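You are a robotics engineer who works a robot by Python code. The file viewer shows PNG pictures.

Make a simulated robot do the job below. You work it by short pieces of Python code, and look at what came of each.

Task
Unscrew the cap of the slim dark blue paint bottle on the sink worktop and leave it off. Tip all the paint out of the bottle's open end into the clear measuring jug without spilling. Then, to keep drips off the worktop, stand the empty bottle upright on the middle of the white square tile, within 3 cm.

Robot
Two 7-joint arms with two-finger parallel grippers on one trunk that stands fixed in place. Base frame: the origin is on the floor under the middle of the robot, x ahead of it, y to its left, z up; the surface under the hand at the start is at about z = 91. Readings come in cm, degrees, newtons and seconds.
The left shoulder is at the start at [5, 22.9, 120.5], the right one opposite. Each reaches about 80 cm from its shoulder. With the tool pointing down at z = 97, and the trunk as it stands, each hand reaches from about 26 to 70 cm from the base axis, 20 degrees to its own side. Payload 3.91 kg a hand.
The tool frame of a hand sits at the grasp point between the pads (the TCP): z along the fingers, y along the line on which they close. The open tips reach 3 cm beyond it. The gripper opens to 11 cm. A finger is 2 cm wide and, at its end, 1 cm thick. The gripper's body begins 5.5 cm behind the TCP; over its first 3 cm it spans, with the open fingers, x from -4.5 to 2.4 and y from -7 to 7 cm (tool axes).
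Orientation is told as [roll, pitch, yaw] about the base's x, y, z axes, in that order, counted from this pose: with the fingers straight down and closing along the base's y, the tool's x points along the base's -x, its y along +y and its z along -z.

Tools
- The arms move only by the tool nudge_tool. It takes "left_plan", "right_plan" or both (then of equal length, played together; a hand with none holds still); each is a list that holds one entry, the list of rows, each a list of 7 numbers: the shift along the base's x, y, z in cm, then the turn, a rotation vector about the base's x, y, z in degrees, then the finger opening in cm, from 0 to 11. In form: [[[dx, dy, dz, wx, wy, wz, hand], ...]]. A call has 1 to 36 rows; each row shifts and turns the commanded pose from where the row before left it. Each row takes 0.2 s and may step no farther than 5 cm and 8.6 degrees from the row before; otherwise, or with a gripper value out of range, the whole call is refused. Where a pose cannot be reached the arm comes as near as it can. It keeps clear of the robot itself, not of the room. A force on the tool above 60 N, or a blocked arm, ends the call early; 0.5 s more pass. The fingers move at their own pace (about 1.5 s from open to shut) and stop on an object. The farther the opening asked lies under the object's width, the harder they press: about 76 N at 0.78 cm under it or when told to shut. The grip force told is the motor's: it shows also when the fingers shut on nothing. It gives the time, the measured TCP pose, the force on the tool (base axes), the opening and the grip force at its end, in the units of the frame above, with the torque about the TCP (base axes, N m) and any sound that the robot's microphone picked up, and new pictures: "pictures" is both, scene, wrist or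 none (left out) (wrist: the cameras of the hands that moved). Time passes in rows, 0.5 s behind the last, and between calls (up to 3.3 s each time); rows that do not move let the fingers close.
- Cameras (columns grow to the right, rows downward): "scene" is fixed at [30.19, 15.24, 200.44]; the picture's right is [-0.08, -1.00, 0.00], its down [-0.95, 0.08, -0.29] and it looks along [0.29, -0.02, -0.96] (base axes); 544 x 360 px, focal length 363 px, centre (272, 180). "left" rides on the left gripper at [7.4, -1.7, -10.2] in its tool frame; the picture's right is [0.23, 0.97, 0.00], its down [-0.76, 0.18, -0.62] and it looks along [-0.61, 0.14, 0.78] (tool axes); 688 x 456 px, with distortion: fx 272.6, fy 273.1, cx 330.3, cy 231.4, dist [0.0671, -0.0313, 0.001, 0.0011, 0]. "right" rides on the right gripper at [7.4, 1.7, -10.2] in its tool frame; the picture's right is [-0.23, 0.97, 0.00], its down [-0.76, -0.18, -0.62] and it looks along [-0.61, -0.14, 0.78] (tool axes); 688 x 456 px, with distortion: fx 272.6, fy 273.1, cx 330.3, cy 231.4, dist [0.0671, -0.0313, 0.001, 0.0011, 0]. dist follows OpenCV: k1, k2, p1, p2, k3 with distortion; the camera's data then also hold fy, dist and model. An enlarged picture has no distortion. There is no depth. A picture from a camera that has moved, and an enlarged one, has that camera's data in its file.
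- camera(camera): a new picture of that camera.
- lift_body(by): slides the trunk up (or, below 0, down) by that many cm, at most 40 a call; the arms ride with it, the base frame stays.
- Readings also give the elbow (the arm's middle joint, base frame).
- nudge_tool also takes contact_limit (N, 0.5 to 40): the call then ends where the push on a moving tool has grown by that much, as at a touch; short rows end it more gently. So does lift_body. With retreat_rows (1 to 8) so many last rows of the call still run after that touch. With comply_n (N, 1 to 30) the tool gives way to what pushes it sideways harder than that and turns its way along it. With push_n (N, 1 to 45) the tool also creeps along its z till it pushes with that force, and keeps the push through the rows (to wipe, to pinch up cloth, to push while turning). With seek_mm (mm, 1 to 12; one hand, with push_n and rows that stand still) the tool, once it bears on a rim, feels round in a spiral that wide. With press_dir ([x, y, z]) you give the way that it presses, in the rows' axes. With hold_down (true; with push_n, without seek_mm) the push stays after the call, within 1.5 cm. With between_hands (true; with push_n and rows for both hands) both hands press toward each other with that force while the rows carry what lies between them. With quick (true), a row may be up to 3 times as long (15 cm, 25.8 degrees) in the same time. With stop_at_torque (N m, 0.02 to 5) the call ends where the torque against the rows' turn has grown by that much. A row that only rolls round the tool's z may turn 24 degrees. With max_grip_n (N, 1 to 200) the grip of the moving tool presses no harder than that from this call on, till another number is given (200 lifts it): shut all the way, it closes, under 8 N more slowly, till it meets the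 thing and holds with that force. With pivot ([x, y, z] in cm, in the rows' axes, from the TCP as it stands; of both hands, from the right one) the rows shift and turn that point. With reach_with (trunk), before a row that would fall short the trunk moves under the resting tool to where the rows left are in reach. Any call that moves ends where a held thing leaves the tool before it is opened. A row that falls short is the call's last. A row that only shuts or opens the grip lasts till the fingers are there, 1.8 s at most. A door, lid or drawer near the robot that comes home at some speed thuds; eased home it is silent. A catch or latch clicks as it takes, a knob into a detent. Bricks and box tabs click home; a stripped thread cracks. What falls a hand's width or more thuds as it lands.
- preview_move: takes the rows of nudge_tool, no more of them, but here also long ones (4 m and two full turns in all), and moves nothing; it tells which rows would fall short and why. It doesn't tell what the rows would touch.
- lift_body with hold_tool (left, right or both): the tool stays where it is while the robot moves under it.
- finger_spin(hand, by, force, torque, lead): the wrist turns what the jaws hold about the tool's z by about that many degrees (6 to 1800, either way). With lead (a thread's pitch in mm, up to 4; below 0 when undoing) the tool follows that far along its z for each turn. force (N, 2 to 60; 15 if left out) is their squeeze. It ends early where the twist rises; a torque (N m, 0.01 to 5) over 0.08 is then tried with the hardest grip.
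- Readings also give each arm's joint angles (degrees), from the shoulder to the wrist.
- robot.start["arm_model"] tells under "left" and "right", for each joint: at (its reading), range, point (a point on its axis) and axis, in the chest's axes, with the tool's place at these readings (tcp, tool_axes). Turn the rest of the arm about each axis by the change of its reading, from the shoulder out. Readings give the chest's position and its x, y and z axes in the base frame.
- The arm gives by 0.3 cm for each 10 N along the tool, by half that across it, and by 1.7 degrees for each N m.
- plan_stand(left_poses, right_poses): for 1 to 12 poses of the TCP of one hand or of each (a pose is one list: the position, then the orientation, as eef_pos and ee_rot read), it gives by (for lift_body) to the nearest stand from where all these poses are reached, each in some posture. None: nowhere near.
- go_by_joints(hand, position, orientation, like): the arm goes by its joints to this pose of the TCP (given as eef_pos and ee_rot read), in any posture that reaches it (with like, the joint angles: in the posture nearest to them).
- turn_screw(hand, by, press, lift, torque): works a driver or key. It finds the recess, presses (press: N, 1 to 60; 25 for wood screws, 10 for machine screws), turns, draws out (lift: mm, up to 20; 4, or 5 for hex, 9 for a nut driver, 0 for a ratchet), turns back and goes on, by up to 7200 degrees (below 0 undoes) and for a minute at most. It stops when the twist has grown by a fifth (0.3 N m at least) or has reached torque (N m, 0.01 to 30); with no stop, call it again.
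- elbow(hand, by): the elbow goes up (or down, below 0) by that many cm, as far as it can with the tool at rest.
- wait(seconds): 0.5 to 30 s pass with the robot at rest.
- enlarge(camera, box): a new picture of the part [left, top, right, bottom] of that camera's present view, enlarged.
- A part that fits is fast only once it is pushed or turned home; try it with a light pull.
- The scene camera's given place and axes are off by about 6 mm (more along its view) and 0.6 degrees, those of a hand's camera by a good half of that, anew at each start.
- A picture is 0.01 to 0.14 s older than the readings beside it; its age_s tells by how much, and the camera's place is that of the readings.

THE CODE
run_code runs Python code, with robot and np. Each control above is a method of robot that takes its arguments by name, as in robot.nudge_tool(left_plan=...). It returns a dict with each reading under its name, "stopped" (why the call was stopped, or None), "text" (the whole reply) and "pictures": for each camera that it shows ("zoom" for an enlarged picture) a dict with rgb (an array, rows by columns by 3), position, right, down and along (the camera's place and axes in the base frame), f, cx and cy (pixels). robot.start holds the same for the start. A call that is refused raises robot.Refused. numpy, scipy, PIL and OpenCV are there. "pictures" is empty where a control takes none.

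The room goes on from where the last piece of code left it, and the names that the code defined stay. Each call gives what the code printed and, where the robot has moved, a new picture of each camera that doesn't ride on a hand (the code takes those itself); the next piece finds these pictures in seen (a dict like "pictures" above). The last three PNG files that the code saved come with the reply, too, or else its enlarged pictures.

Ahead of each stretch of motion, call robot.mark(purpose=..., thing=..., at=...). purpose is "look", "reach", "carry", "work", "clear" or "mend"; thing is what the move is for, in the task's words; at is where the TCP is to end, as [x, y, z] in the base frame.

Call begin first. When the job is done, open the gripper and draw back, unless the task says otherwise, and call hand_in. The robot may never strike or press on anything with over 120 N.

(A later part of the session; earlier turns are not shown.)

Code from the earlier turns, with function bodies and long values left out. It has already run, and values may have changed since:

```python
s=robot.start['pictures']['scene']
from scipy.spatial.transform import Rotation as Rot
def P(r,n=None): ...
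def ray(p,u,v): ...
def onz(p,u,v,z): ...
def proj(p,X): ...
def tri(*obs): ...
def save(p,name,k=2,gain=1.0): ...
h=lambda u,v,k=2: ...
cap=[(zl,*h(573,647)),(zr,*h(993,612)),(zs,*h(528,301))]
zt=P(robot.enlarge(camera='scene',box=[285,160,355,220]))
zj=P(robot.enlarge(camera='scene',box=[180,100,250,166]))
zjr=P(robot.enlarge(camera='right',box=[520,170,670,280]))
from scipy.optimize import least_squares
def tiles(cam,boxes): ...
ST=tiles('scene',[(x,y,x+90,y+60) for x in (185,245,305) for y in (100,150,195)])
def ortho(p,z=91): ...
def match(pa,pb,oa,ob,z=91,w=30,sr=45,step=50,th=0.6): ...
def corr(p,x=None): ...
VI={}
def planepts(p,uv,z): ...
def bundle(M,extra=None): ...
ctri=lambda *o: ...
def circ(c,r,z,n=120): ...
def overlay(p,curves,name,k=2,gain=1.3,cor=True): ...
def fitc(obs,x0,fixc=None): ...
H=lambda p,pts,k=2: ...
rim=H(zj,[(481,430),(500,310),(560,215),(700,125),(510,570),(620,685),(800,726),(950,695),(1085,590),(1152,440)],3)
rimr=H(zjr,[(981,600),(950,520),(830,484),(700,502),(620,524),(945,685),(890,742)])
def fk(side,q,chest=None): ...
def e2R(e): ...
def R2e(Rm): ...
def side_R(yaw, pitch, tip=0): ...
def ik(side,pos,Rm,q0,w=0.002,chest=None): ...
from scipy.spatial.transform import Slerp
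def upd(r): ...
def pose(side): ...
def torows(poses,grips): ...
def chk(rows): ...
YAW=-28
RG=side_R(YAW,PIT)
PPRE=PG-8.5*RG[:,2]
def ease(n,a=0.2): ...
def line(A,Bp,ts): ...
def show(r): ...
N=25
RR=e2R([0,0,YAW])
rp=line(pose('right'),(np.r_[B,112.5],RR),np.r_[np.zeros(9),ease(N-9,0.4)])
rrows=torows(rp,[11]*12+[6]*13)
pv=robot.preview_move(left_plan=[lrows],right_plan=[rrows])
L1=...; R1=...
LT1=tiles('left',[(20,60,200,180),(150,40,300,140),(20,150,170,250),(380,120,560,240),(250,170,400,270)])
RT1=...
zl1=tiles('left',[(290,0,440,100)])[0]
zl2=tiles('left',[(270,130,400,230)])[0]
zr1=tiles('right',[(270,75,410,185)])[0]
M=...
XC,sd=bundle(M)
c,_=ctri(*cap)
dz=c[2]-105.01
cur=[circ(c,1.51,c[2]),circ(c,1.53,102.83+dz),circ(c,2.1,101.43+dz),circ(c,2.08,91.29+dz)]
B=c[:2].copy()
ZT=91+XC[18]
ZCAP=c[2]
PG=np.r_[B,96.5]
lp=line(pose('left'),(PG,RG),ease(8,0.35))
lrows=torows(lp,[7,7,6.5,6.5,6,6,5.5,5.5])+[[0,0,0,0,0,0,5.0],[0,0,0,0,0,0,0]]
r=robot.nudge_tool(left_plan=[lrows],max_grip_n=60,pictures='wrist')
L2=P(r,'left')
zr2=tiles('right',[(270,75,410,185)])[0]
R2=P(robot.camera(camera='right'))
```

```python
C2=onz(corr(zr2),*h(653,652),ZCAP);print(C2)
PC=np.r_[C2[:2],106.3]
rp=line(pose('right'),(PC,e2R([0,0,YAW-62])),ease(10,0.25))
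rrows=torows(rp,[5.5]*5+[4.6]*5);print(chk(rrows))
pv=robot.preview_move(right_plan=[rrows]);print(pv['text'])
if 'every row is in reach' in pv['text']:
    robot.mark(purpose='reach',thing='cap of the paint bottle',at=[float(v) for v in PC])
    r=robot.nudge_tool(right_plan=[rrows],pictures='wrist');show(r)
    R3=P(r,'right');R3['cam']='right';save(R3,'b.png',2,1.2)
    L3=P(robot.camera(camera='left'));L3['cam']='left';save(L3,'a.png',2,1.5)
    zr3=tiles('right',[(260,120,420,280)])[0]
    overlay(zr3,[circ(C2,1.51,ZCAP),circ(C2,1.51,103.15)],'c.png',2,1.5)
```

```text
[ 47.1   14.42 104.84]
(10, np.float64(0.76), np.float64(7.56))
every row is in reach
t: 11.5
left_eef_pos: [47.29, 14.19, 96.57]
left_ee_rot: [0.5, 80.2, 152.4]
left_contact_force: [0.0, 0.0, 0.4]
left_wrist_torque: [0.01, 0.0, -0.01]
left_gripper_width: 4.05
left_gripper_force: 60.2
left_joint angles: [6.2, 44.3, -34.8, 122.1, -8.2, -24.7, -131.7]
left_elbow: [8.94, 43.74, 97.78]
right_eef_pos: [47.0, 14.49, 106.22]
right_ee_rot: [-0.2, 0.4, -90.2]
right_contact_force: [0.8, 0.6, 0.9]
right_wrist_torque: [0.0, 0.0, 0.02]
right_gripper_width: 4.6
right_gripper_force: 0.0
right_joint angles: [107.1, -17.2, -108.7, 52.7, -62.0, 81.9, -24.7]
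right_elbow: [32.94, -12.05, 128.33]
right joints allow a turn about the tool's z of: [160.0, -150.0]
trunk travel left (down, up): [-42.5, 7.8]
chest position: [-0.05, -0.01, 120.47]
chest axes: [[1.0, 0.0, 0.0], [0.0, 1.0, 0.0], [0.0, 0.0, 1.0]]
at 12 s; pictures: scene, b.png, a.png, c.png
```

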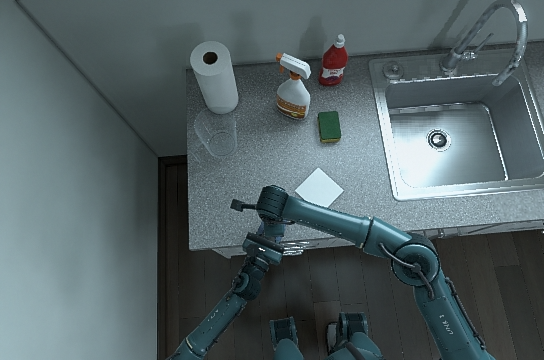

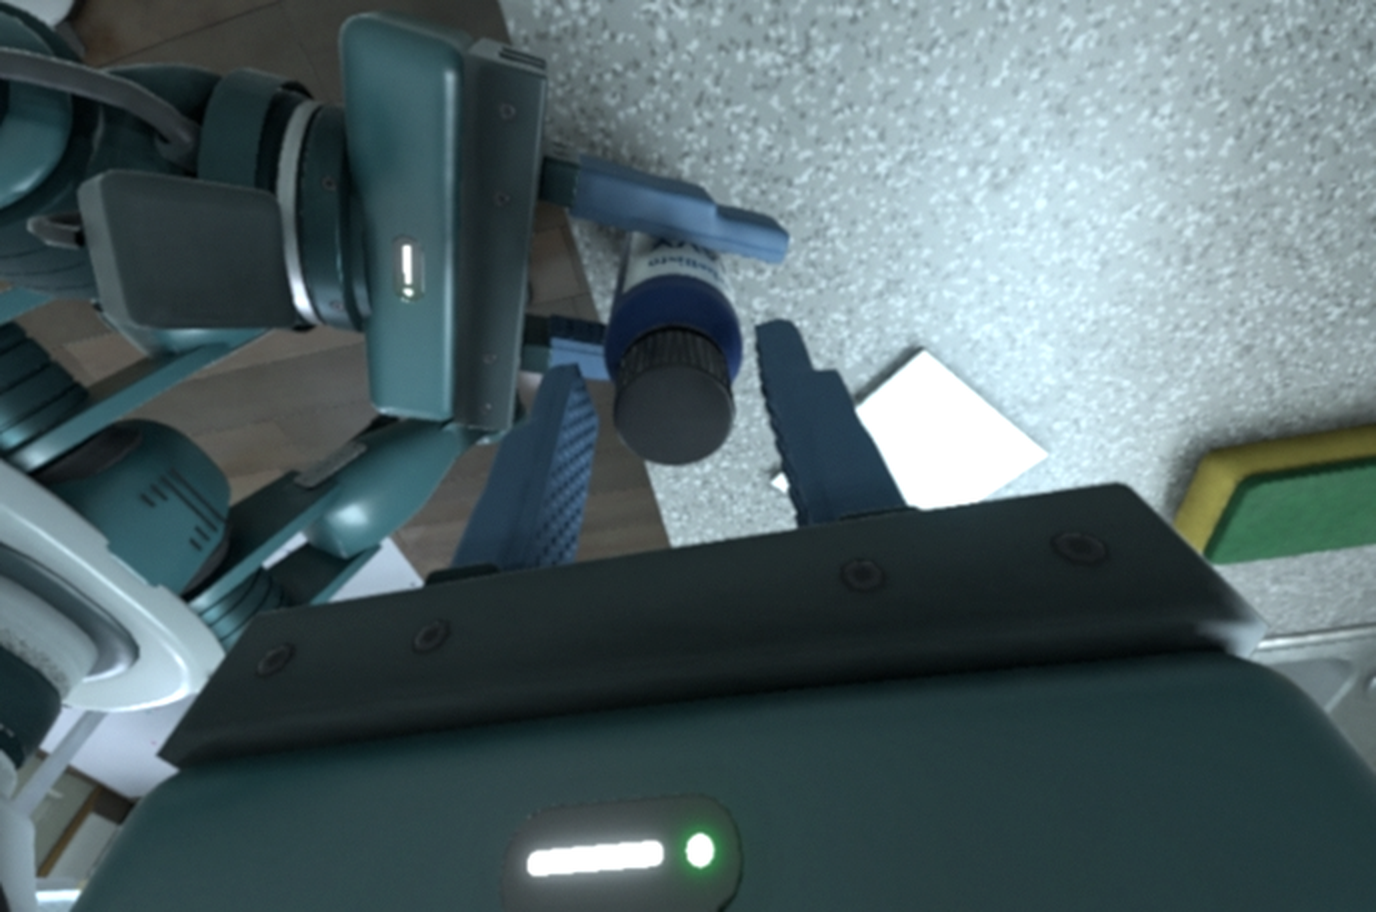

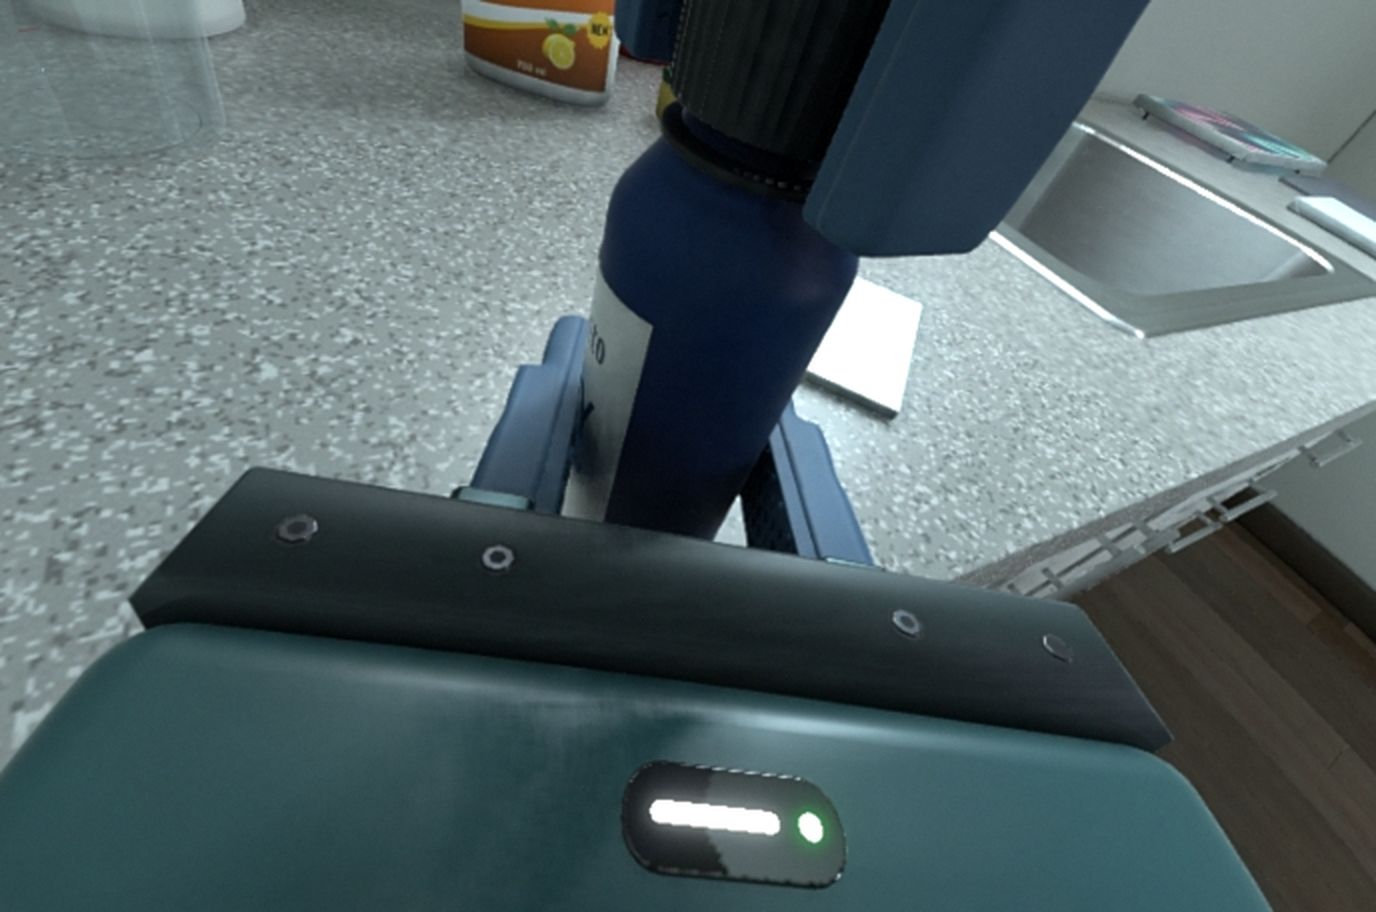

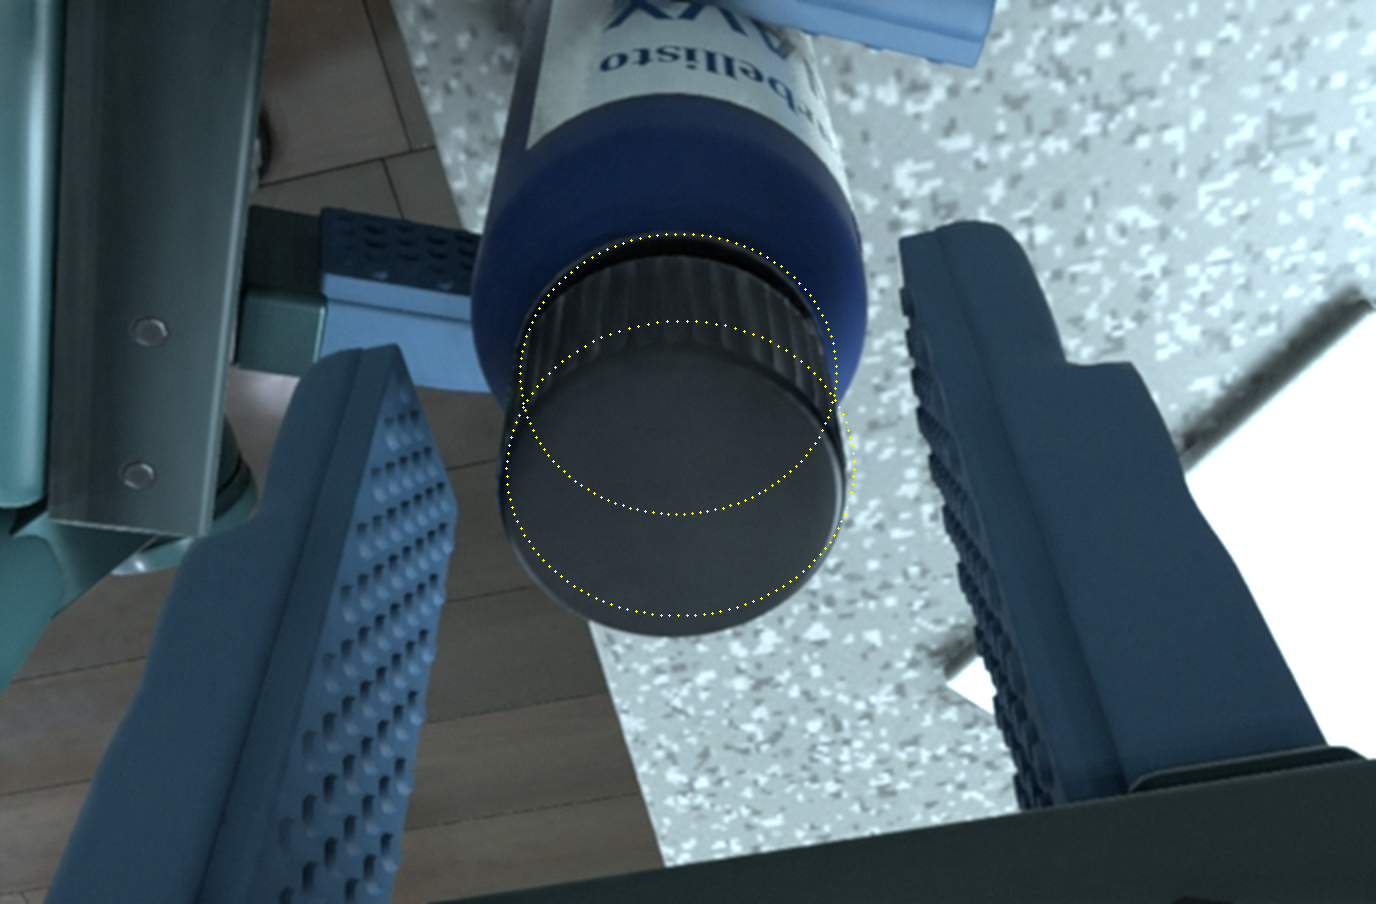

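```python
pr,Rr=pose('right')
q=corr(zr3)
for name,uv,y in (('l near',(400,346),-2.3),('l far',(457,510),-2.3),('r near',(899,238),2.3)):
    o,d=ray(q,*h(*uv));o=Rr.T@(o-pr);d=Rr.T@d
    print(name,o+d*(3-o[2])/d[2], o+d*(y-o[1])/d[1])
pts=[(499,490),(680,637),(847,485),(560,598),(790,598),(680,340),(560,385)]
for z in (104.84,105.1):
    X=np.array([onz(q,*h(*uv),z) for uv in pts])
    o=least_squares(lambda x:np.linalg.norm(X[:,:2]-x[:2],axis=1)-x[2],[47,14,1.5]);print(z,o.x,Rr.T@(np.r_[o.x[:2],z]-pr))
print(ctri((zr3,*h(674,484)),(zr2,*h(653,652))))
# the finger tips as the left camera sees them
tips=[pr+Rr@np.array([x,y,3]) for x in (-1,1) for y in (-3.3,-2.3,2.3,3.3)]
overlay(L3,[np.array(tips),circ(C2,1.51,103.15),circ(C2,1.53,102.66)],'a.png',2,2.2)
```

```text
l near [ 0.9  -2.34  3.  ] [ 0.96 -2.3   2.87]
l far [-0.99 -2.36  3.  ] [-0.86 -2.3   2.79]
r near [0.93 2.35 3.  ] [1.32 2.3  2.2 ]
104.84 [47.01 14.21  1.53] [-0.29  0.02  1.38]
105.1 [47.05 14.37  1.49] [-0.12  0.05  1.12]
(array([ 47.06,  14.45, 104.98]), [0.0008746192543468993, 0.0008746192543542218])
at 12 s; pictures: a.png
```

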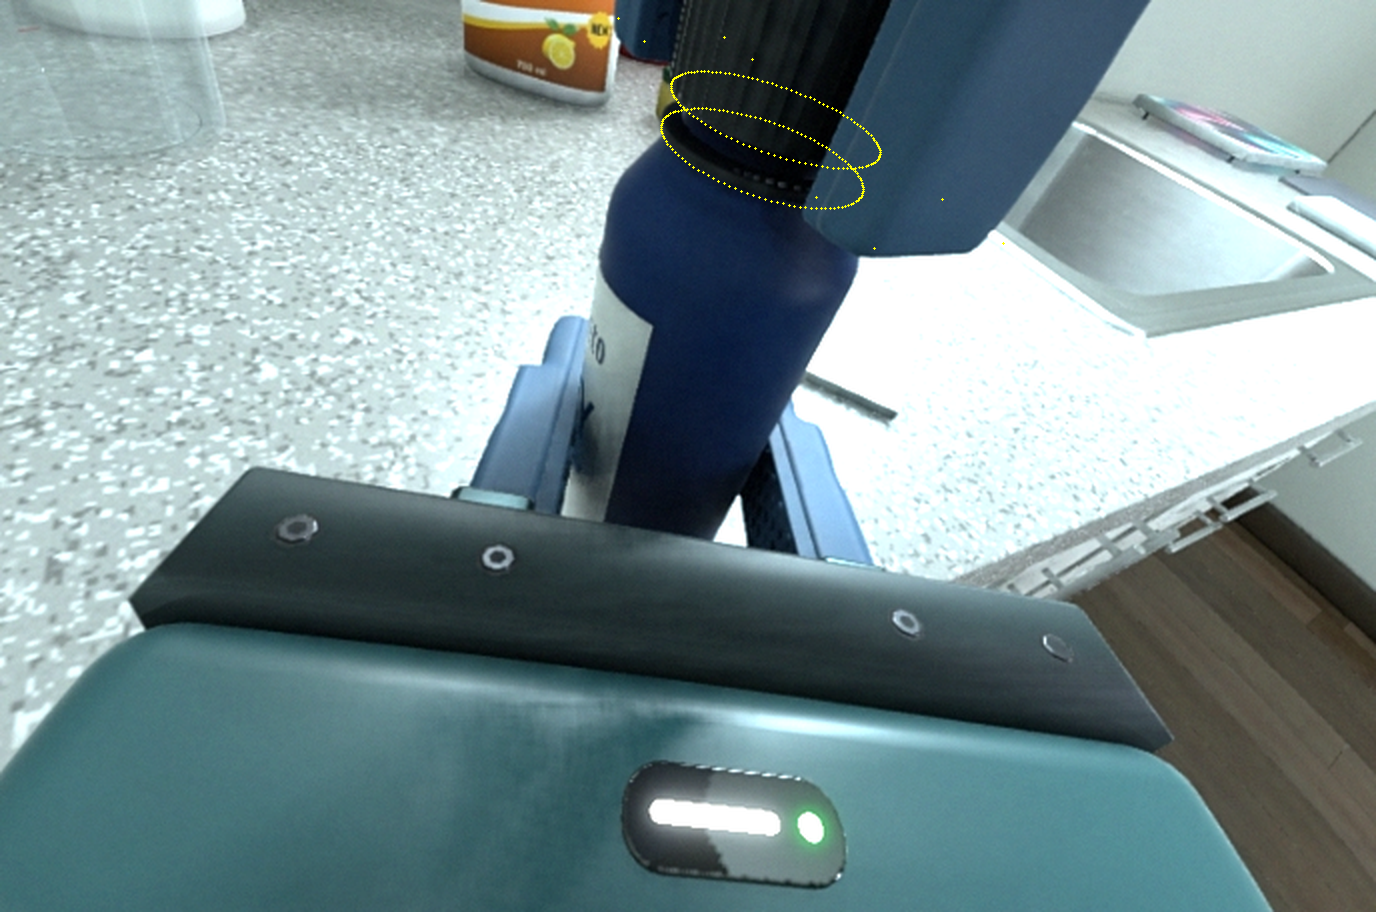

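```python
robot.mark(purpose='work',thing='cap of the paint bottle',at=[47.05,14.35,107.0])
r=robot.nudge_tool(right_plan=[[[0.03,-0.15,0.25,0,0,0,3.7]]]);upd(r);print(r['right_eef_pos'],r['right_gripper_width'])
r=robot.finger_spin(hand='right',by=-1080,force=35,torque=1.5,lead=-3);show(r)
R4=P(robot.camera(camera='right'));R4['cam']='right';save(R4,'b.png',2,1.2)
L4=P(robot.camera(camera='left'));L4['cam']='left';save(L4,'a.png',2,1.8)
```

```text
[47.02, 14.47, 106.29] 3.74
t: 34.2
left_eef_pos: [47.29, 14.16, 96.58]
left_ee_rot: [-0.5, 80.1, 151.4]
left_contact_force: [-0.5, -0.1, -0.1]
left_wrist_torque: [-0.01, 0.03, 0.01]
left_gripper_width: 4.04
left_gripper_force: 60.1
left_joint angles: [6.3, 44.3, -34.9, 122.2, -8.3, -24.7, -131.7]
left_elbow: [8.94, 43.74, 97.78]
right_eef_pos: [47.11, 14.31, 107.16]
right_ee_rot: [-0.2, 0.6, 39.7]
right_contact_force: [0.2, -0.5, -0.2]
right_wrist_torque: [0.01, 0.02, -0.01]
right_gripper_width: 2.94
right_gripper_force: 37.2
right_joint angles: [100.2, -15.9, -94.3, 51.7, -77.8, 91.2, -152.5]
right_elbow: [33.89, -12.37, 125.58]
trunk travel left (down, up): [-42.5, 7.8]
chest position: [-0.04, -0.01, 120.47]
chest axes: [[1.0, 0.0, -0.0001], [0.0, 1.0, 0.0], [0.0001, 0.0, 1.0]]
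fingers rolled: -310.0
strokes: 3
stopped: it has come off its thread and is still held
at 34 s; pictures: scene, b.png, a.png
```

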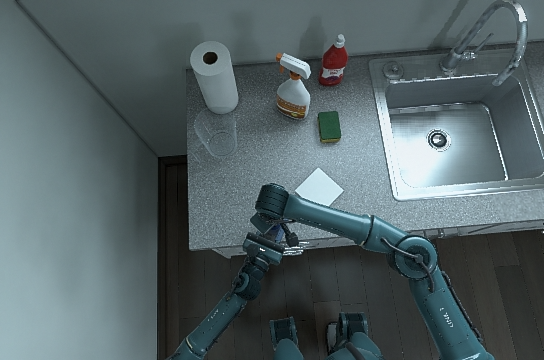

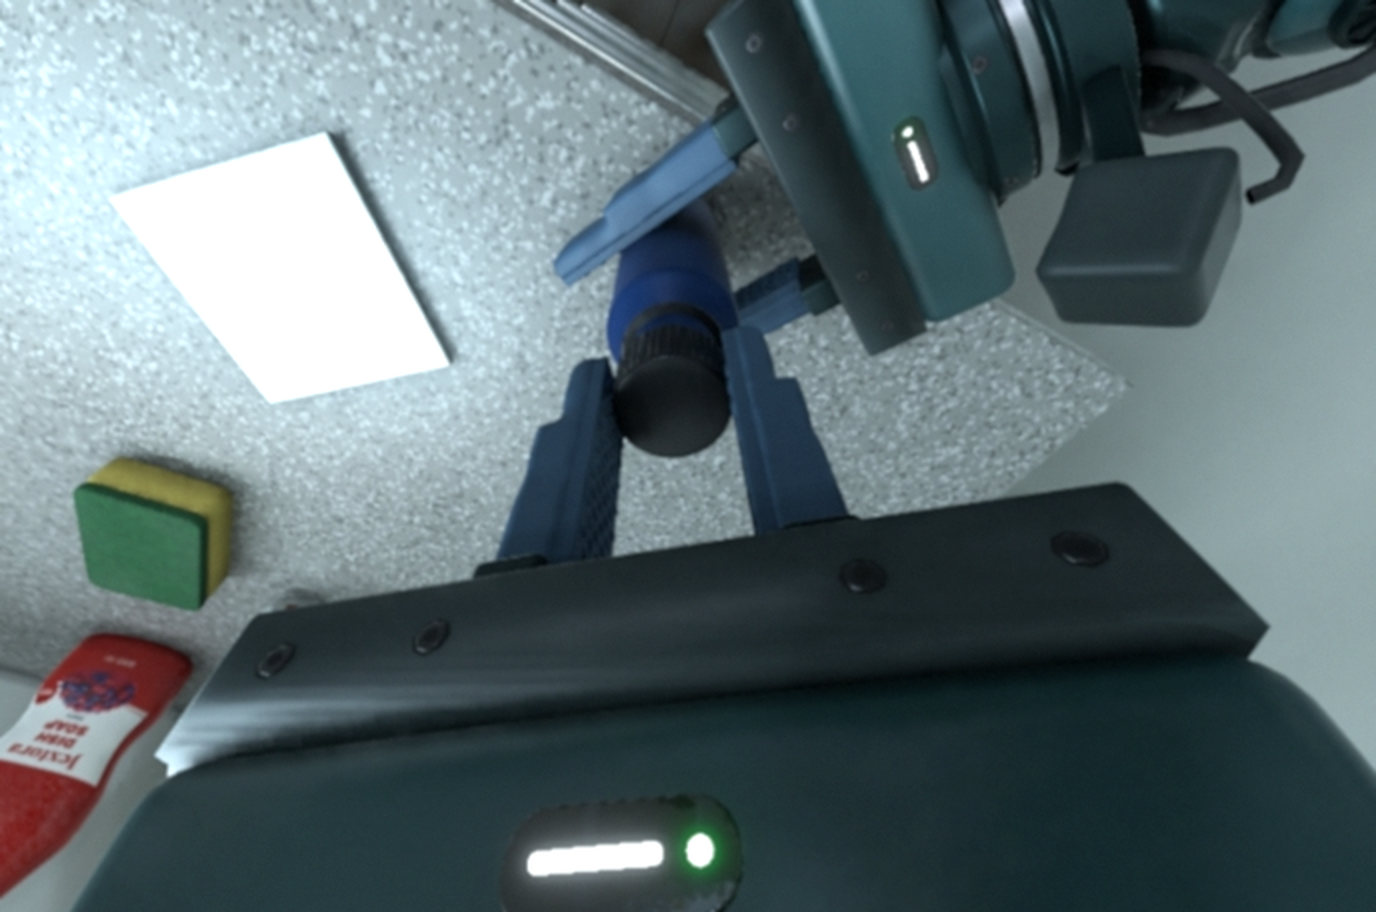

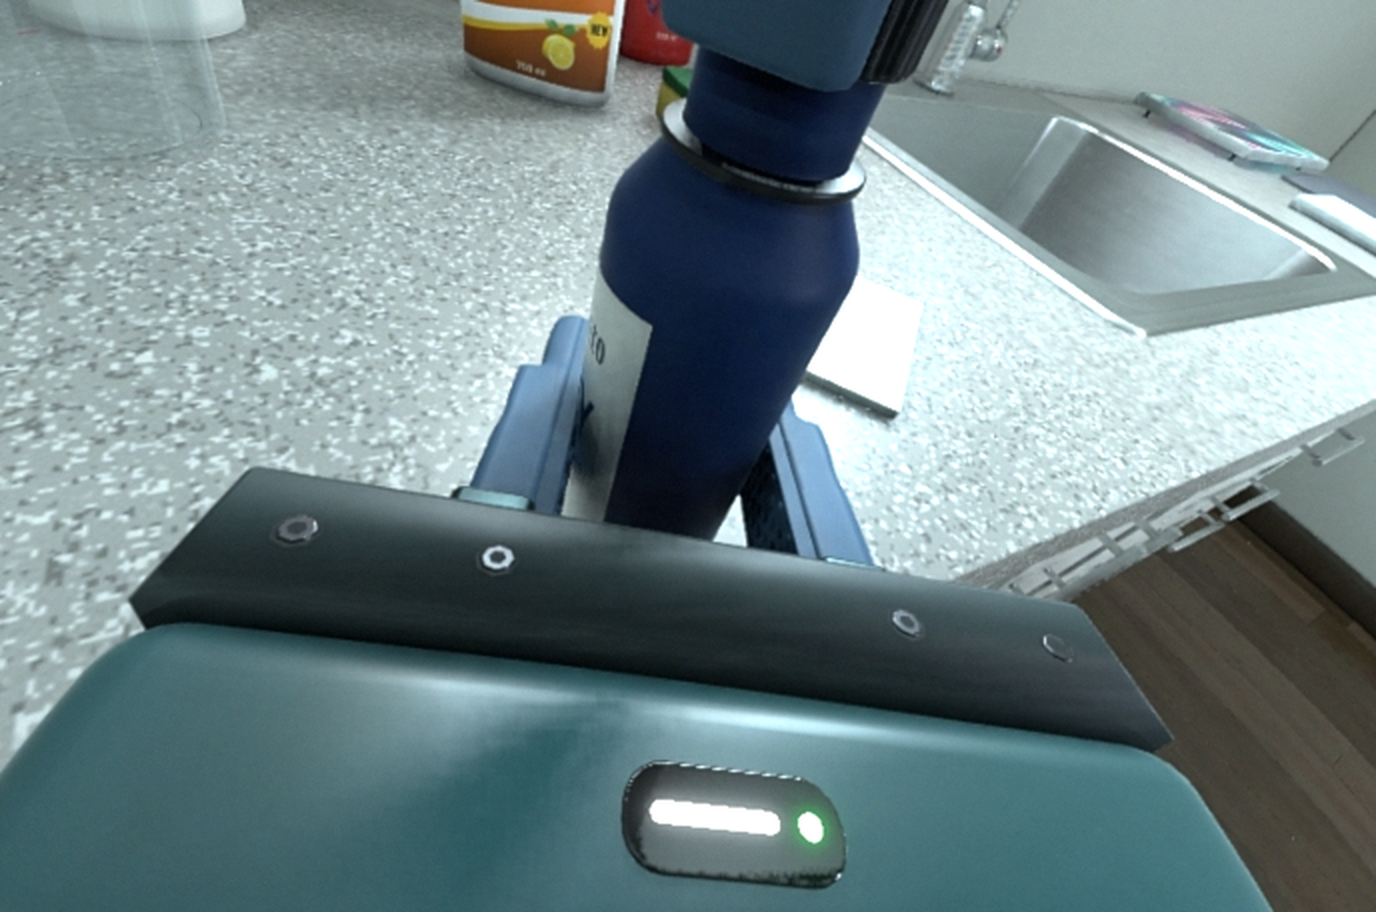

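```python
from scipy.interpolate import splprep,splev
def curve(pts,ts):
    # Bezier through control points, evenly by arc length
    pts=np.array(pts,float);u=np.linspace(0,1,600);n=len(pts)-1
    from scipy.special import comb
    C=sum(comb(n,k)*(u**k*(1-u)**(n-k))[:,None]*pts[k] for k in range(n+1))
    sL=np.r_[0,np.cumsum(np.linalg.norm(np.diff(C,axis=0),axis=1))];sL/=sL[-1]
    return np.stack([np.interp(ts,sL,C[:,i]) for i in range(3)],1)
print('sink edge',onz(corr(s),*h(1170,560,3),ZT),onz(corr(s),*h(1150,420,3),ZT))
pr,Rr=pose('right');CAPXY=np.array([49.5,-12.0])
up=[pr+[0,0,d] for d in (0,0.4,1.2,2.3)]
cv=curve([up[-1],up[-1]+[0,0,4],np.r_[48,2,114],np.r_[CAPXY,111],np.r_[CAPXY,102],np.r_[CAPXY,95.0]],ease(16,0.25)*0.97+np.r_[0,np.full(16,0.03)])
pos=up+list(cv[1:])
ts=np.r_[np.zeros(4),ease(14,0.3)[1:],1,1]
rs=[x[1] for x in line((pr,Rr),(pr,e2R([0,0,0])),ts)]
rrows=torows(list(zip(pos,rs)),0);print(chk(rrows));print(np.array(pos))
pv=robot.preview_move(right_plan=[rrows]);print(pv['text'])
if 'every row is in reach' in pv['text']:
    robot.mark(purpose='carry',thing='cap of the paint bottle',at=[49.5,-12.0,93.9])
    r=robot.nudge_tool(right_plan=[rrows],max_grip_n=35,pictures='wrist');show(r)
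    R5=P(r,'right');R5['cam']='right';save(R5,'b.png',2,1.0)
    zm=tiles('scene',[(250,205,300,240)])[0];save(zm,'a.png',2,2.2)
    L5=P(robot.camera(camera='left'));L5['cam']='left';save(L5,'c.png',2,1.8)
```

```text
sink edge [ 57.09 -22.96  90.75] [ 72.8  -23.6   90.75]
(19, np.float64(2.8), np.float64(3.62))
[[ 47.11  14.31 107.16]
 [ 47.11  14.31 107.56]
 [ 47.11  14.31 108.36]
 [ 47.11  14.31 109.46]
 [ 47.17  13.53 110.88]
 [ 47.28  12.15 111.59]
 [ 47.46   9.9  112.11]
 [ 47.69   7.17 112.28]
 [ 47.94   4.38 112.12]
 [ 48.18   1.63 111.68]
 [ 48.43  -1.06 110.97]
 [ 48.67  -3.66 109.94]
 [ 48.91  -6.08 108.57]
 [ 49.12  -8.23 106.8 ]
 [ 49.29  -9.97 104.62]
 [ 49.41 -11.16 102.09]
 [ 49.48 -11.78  99.42]
 [ 49.5  -11.97  97.1 ]
 [ 49.5  -12.    95.55]
 [ 49.5  -12.    95.  ]]
every row is in reach
t: 38.5
left_eef_pos: [47.29, 14.17, 96.58]
left_ee_rot: [-0.5, 80.1, 151.4]
left_contact_force: [0.1, -0.2, -0.9]
left_wrist_torque: [-0.03, -0.01, 0.02]
left_gripper_width: 4.04
left_gripper_force: 59.3
left_joint angles: [6.3, 44.4, -34.9, 122.2, -8.3, -24.8, -131.7]
left_elbow: [9.12, 43.77, 97.79]
right_eef_pos: [49.45, -12.14, 95.06]
right_ee_rot: [0.0, 0.2, 0.1]
right_contact_force: [1.2, -0.1, -0.2]
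right_wrist_torque: [0.0, 0.0, 0.0]
right_gripper_width: 2.94
right_gripper_force: 36.7
right_joint angles: [90.9, 29.2, -102.8, 89.2, -88.8, 77.7, -120.3]
right_elbow: [33.18, -36.06, 120.46]
right joints allow a turn about the tool's z of: [290.0, -50.0]
trunk travel left (down, up): [-42.5, 7.8]
chest position: [-0.04, -0.0, 120.44]
chest axes: [[1.0, 0.0, -0.0001], [0.0, 1.0, -0.0001], [0.0001, 0.0001, 1.0]]
at 38 s; pictures: scene, b.png, a.png, c.png
```

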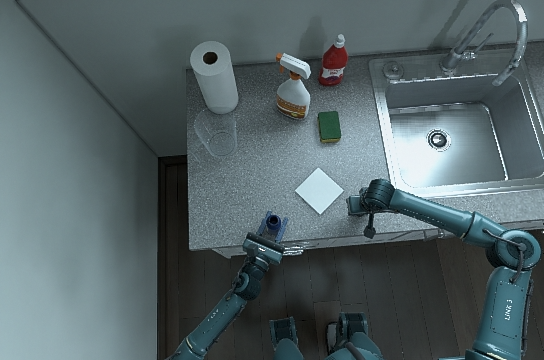

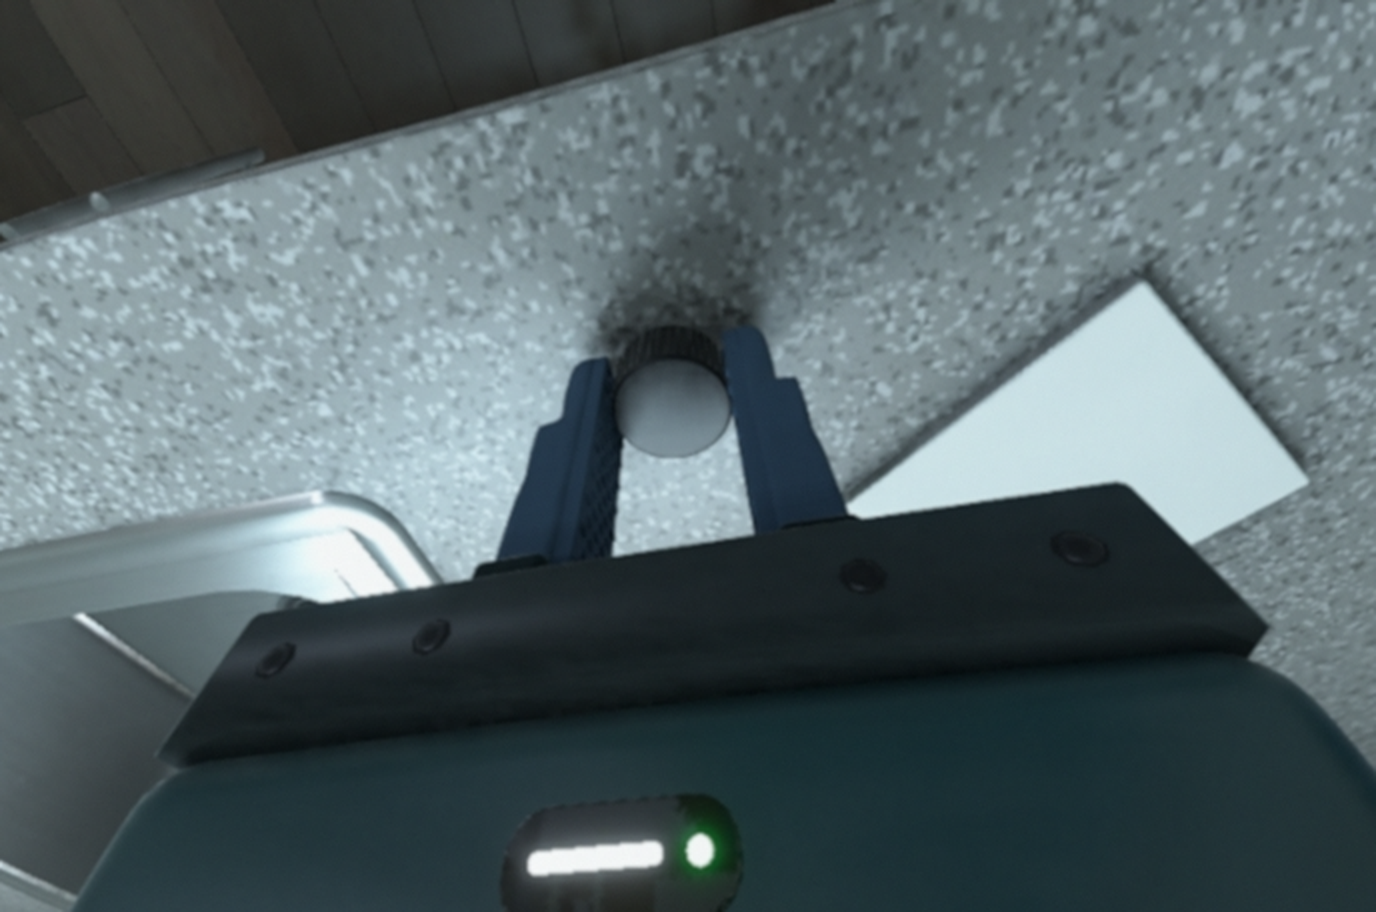

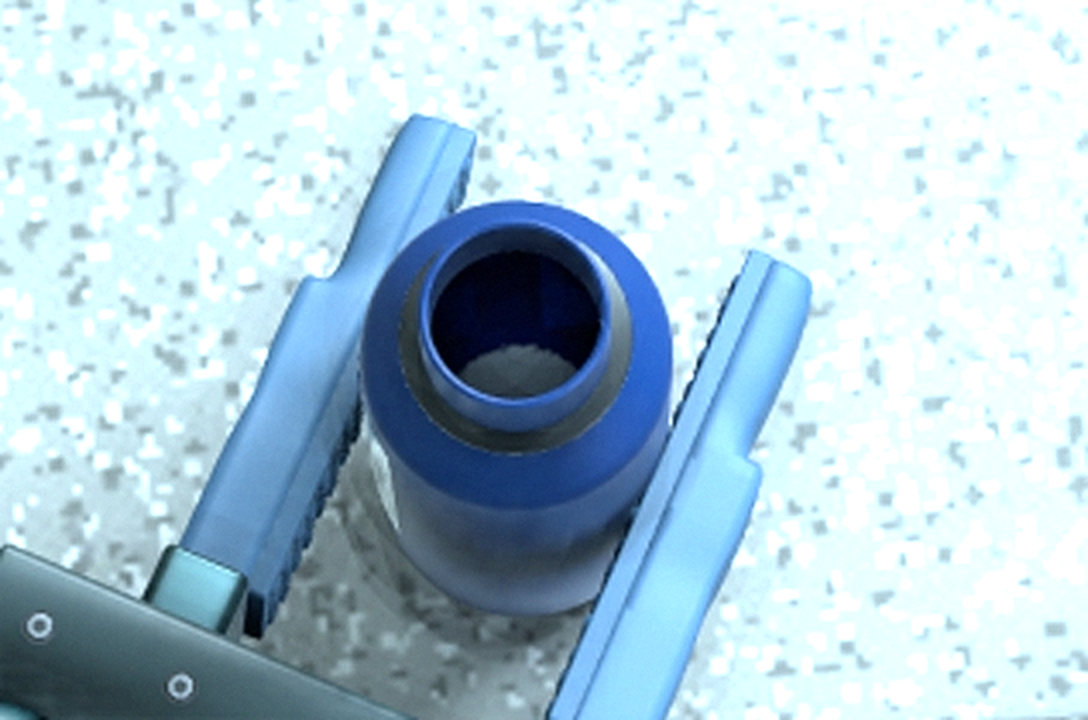

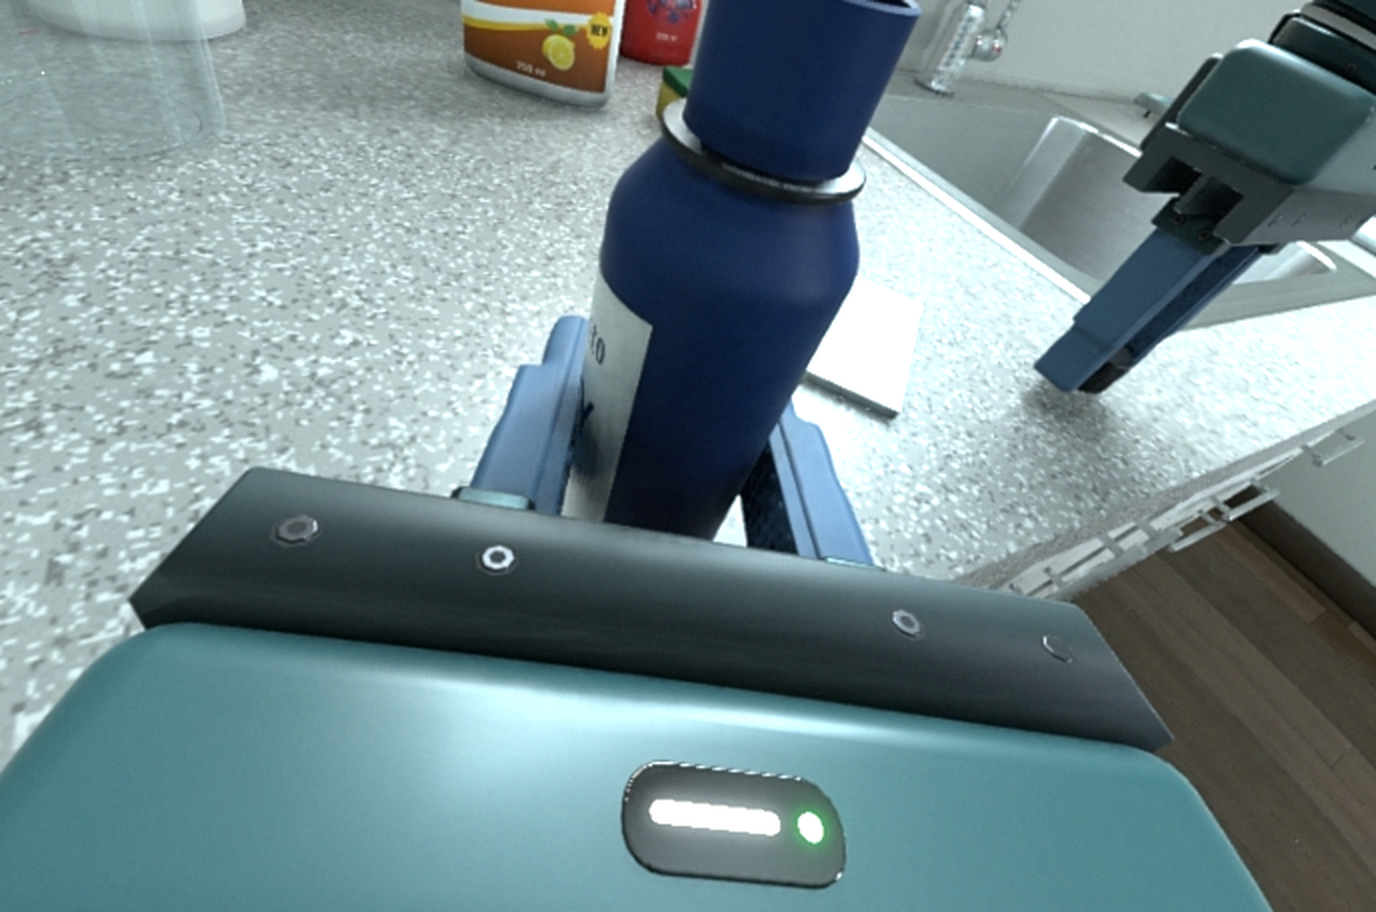

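```python
r=robot.nudge_tool(right_plan=[[[0,0,-0.4,0,0,0,0],[0,0,-0.3,0,0,0,0]]+[[0,0,-0.15,0,0,0,0]]*6],contact_limit=3);show(r)
q=corr(zm)
for z in (104.6,):
    X=np.array([onz(q,*h(*uv),z) for uv in [(421,315),(517,224),(612,315),(517,406),(450,248),(585,250),(585,380),(450,380)]])
    o=least_squares(lambda x:np.linalg.norm(X[:,:2]-x[:2],axis=1)-x[2],[47,14,1.5]);print(z,o.x)
MC=o.x[:2]
for z in (91,92,93,94,95,96,98):
    print(z,[np.linalg.norm(onz(q,*h(*uv),z)[:2]-MC).round(2) for uv in [(518,343),(463,372),(574,370)]])
overlay(L5,[circ(MC,1.3,104.6),circ(MC,1.53,102.66)],'a.png',2,1.8)
```

```text
t: 40.2
left_eef_pos: [47.29, 14.16, 96.58]
left_ee_rot: [-0.5, 80.1, 151.4]
left_contact_force: [-0.1, -0.5, 0.4]
left_wrist_torque: [0.01, 0.01, -0.05]
left_gripper_width: 4.04
left_gripper_force: 59.9
left_joint angles: [6.3, 44.4, -34.9, 122.2, -8.3, -24.8, -131.7]
left_elbow: [9.12, 43.77, 97.79]
right_eef_pos: [49.5, -12.0, 94.09]
right_ee_rot: [0.0, 0.2, 0.1]
right_contact_force: [-0.7, 0.4, 0.6]
right_wrist_torque: [-0.02, 0.01, -0.02]
right_gripper_width: 2.94
right_gripper_force: 37.1
right_joint angles: [89.9, 29.0, -103.3, 88.7, -89.6, 76.8, -120.4]
right_elbow: [32.83, -36.28, 119.9]
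right joints allow a turn about the tool's z of: [290.0, -50.0]
trunk travel left (down, up): [-42.5, 7.8]
chest position: [-0.04, -0.01, 120.43]
chest axes: [[1.0, 0.0, -0.0001], [0.0, 1.0, 0.0], [0.0001, 0.0, 1.0]]
stopped in row 6 (right hand): the force on the tool changed by as much as was asked; the commanded pose now lies on the row's line, as far along as the tool got
104.6 [47.16 14.18  1.22]
91 [np.float64(2.0), np.float64(1.79), np.float64(1.77)]
92 [np.float64(1.82), np.float64(1.64), np.float64(1.62)]
93 [np.float64(1.65), np.float64(1.49), np.float64(1.47)]
94 [np.float64(1.48), np.float64(1.34), np.float64(1.32)]
95 [np.float64(1.3), np.float64(1.21), np.float64(1.19)]
96 [np.float64(1.13), np.float64(1.08), np.float64(1.06)]
98 [np.float64(0.78), np.float64(0.86), np.float64(0.85)]
at 40 s; pictures: scene, a.png
```

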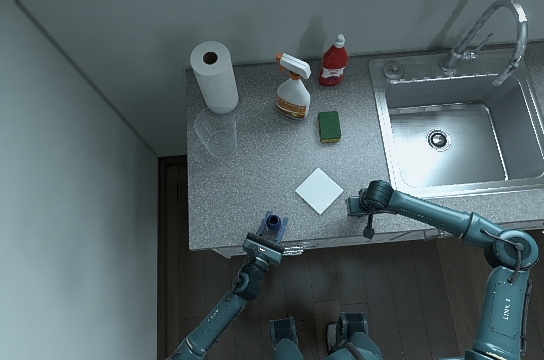

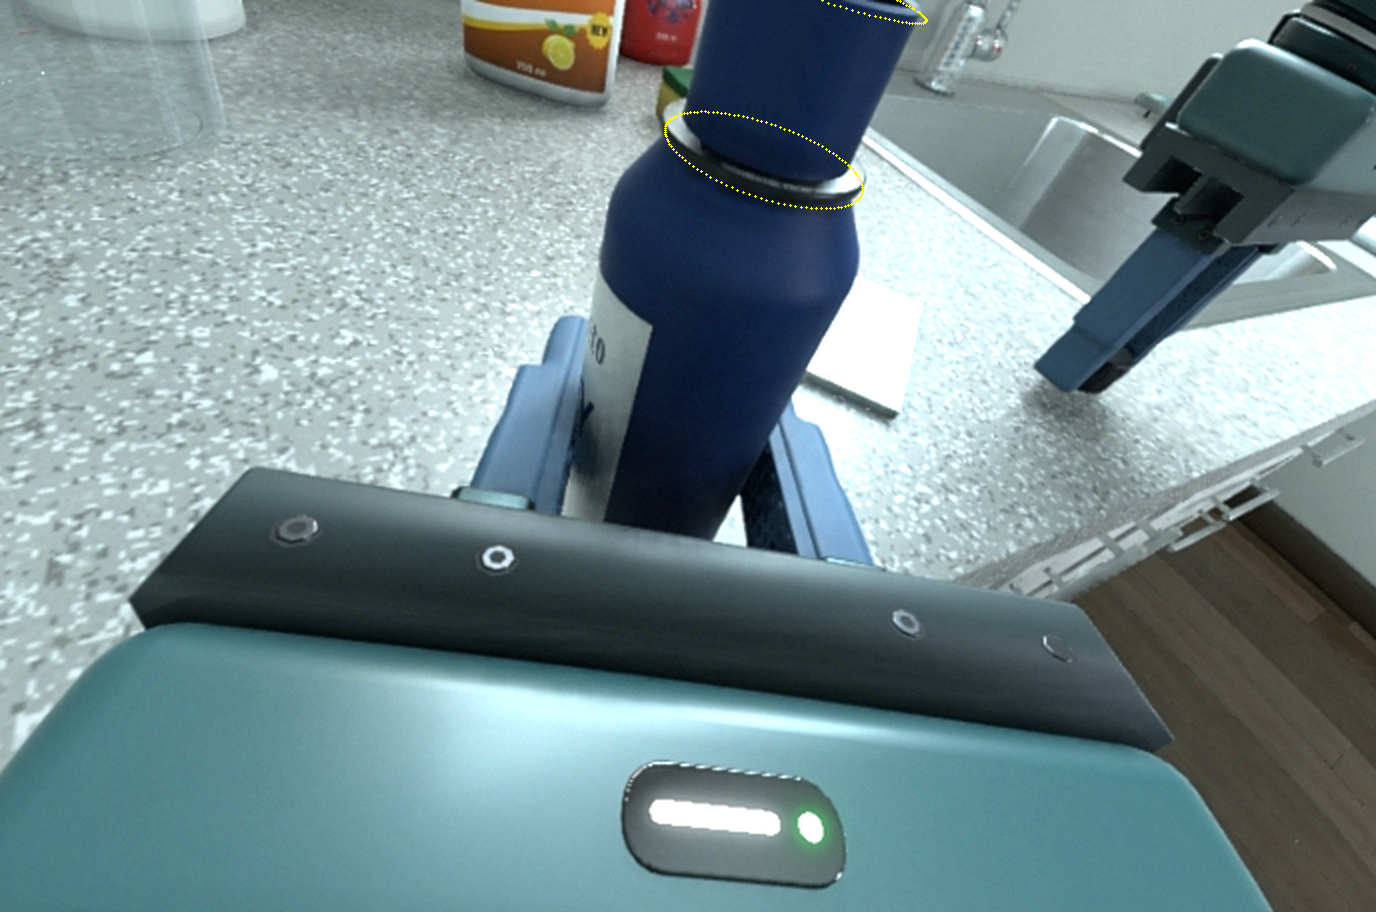

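```python
pr,Rr=pose('right');PEND=np.array([42,-24,112.])
cv=curve([pr,pr+[0,0,9],pr+[-1,-2,14],PEND],ease(9,0.35))
rrows=[[0,0,0,0,0,0,5.5]]+torows([(p,Rr) for p in cv],6);print(chk(rrows))
robot.mark(purpose='clear',thing='cap of the paint bottle',at=[float(v) for v in PEND])
r=robot.nudge_tool(right_plan=[rrows],pictures='wrist');show(r)
R6=P(r,'right');R6['cam']='right';save(R6,'b.png',2,1.0)
jr,_=fitc(rim+rimr,[75.5,28.6,6,105]);print('rim',jr)
J=jr[:2];ZR=jr[3]
print('spout',onz(corr(zj),*h(1105,135,3),ZR),'handle',onz(corr(zj),*h(430,830,3),ZR-2),onz(corr(zj),*h(590,670,3),ZR-1))
print('handle tip',ctri((zj,*h(580,1015,3)),(zjr,*h(695,115))),'handle bend',ctri((zj,*h(440,815,3)),(zjr,*h(1085,385))))
tc=np.array([onz(corr(zt),*h(*uv),ZT+0.6) for uv in ((524,90),(827,367),(547,653),(243,371))]);print(tc,tc.mean(0))
print('spray nozzle',[onz(corr(s),*h(835,172,3),z) for z in (112,116,120)])
```

```text
(10, np.float64(3.71), np.float64(0.0))
t: 43.0
left_eef_pos: [47.29, 14.16, 96.58]
left_ee_rot: [-0.6, 80.1, 151.3]
left_contact_force: [0.1, 1.1, -1.1]
left_wrist_torque: [-0.02, -0.02, 0.0]
left_gripper_width: 4.04
left_gripper_force: 60.0
left_joint angles: [6.3, 44.4, -35.0, 122.2, -8.3, -24.8, -131.7]
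left_elbow: [9.12, 43.77, 97.79]
right_eef_pos: [41.83, -24.01, 111.89]
right_ee_rot: [0.1, 0.1, 0.1]
right_contact_force: [0.2, 0.3, -0.2]
right_wrist_torque: [-0.01, 0.0, -0.01]
right_gripper_width: 6.02
right_gripper_force: 0.0
right_joint angles: [109.1, 55.3, -93.8, 109.7, -75.6, 97.5, -125.1]
right_elbow: [23.18, -47.24, 126.42]
right joints allow a turn about the tool's z of: [300.0, -40.0]
trunk travel left (down, up): [-42.5, 7.8]
chest position: [-0.04, -0.01, 120.44]
chest axes: [[1.0, 0.0, -0.0001], [0.0, 1.0, 0.0], [0.0001, 0.0, 1.0]]
rim [ 75.96  28.54   5.94 105.31]
spout [ 80.8   23.18 105.31] handle [ 69.5   35.87 103.31] [ 71.83  32.8  104.31]
handle tip (array([69.33, 35.05, 94.08]), [0.09805316423165593, 0.09805316423167287]) handle bend (array([ 69.69,  35.43, 104.03]), [0.2338806368671867, 0.23388063686718363])
[[65.05 -1.47 91.35]
 [56.87 -8.33 91.35]
 [50.07 -0.21 91.35]
 [58.11  6.69 91.35]] [57.53 -0.83 91.35]
spray nozzle [array([ 92.01,   8.97, 112.  ]), array([ 89.21,   9.25, 116.  ]), array([ 86.4 ,   9.52, 120.  ])]
at 43 s; pictures: scene, b.png
```

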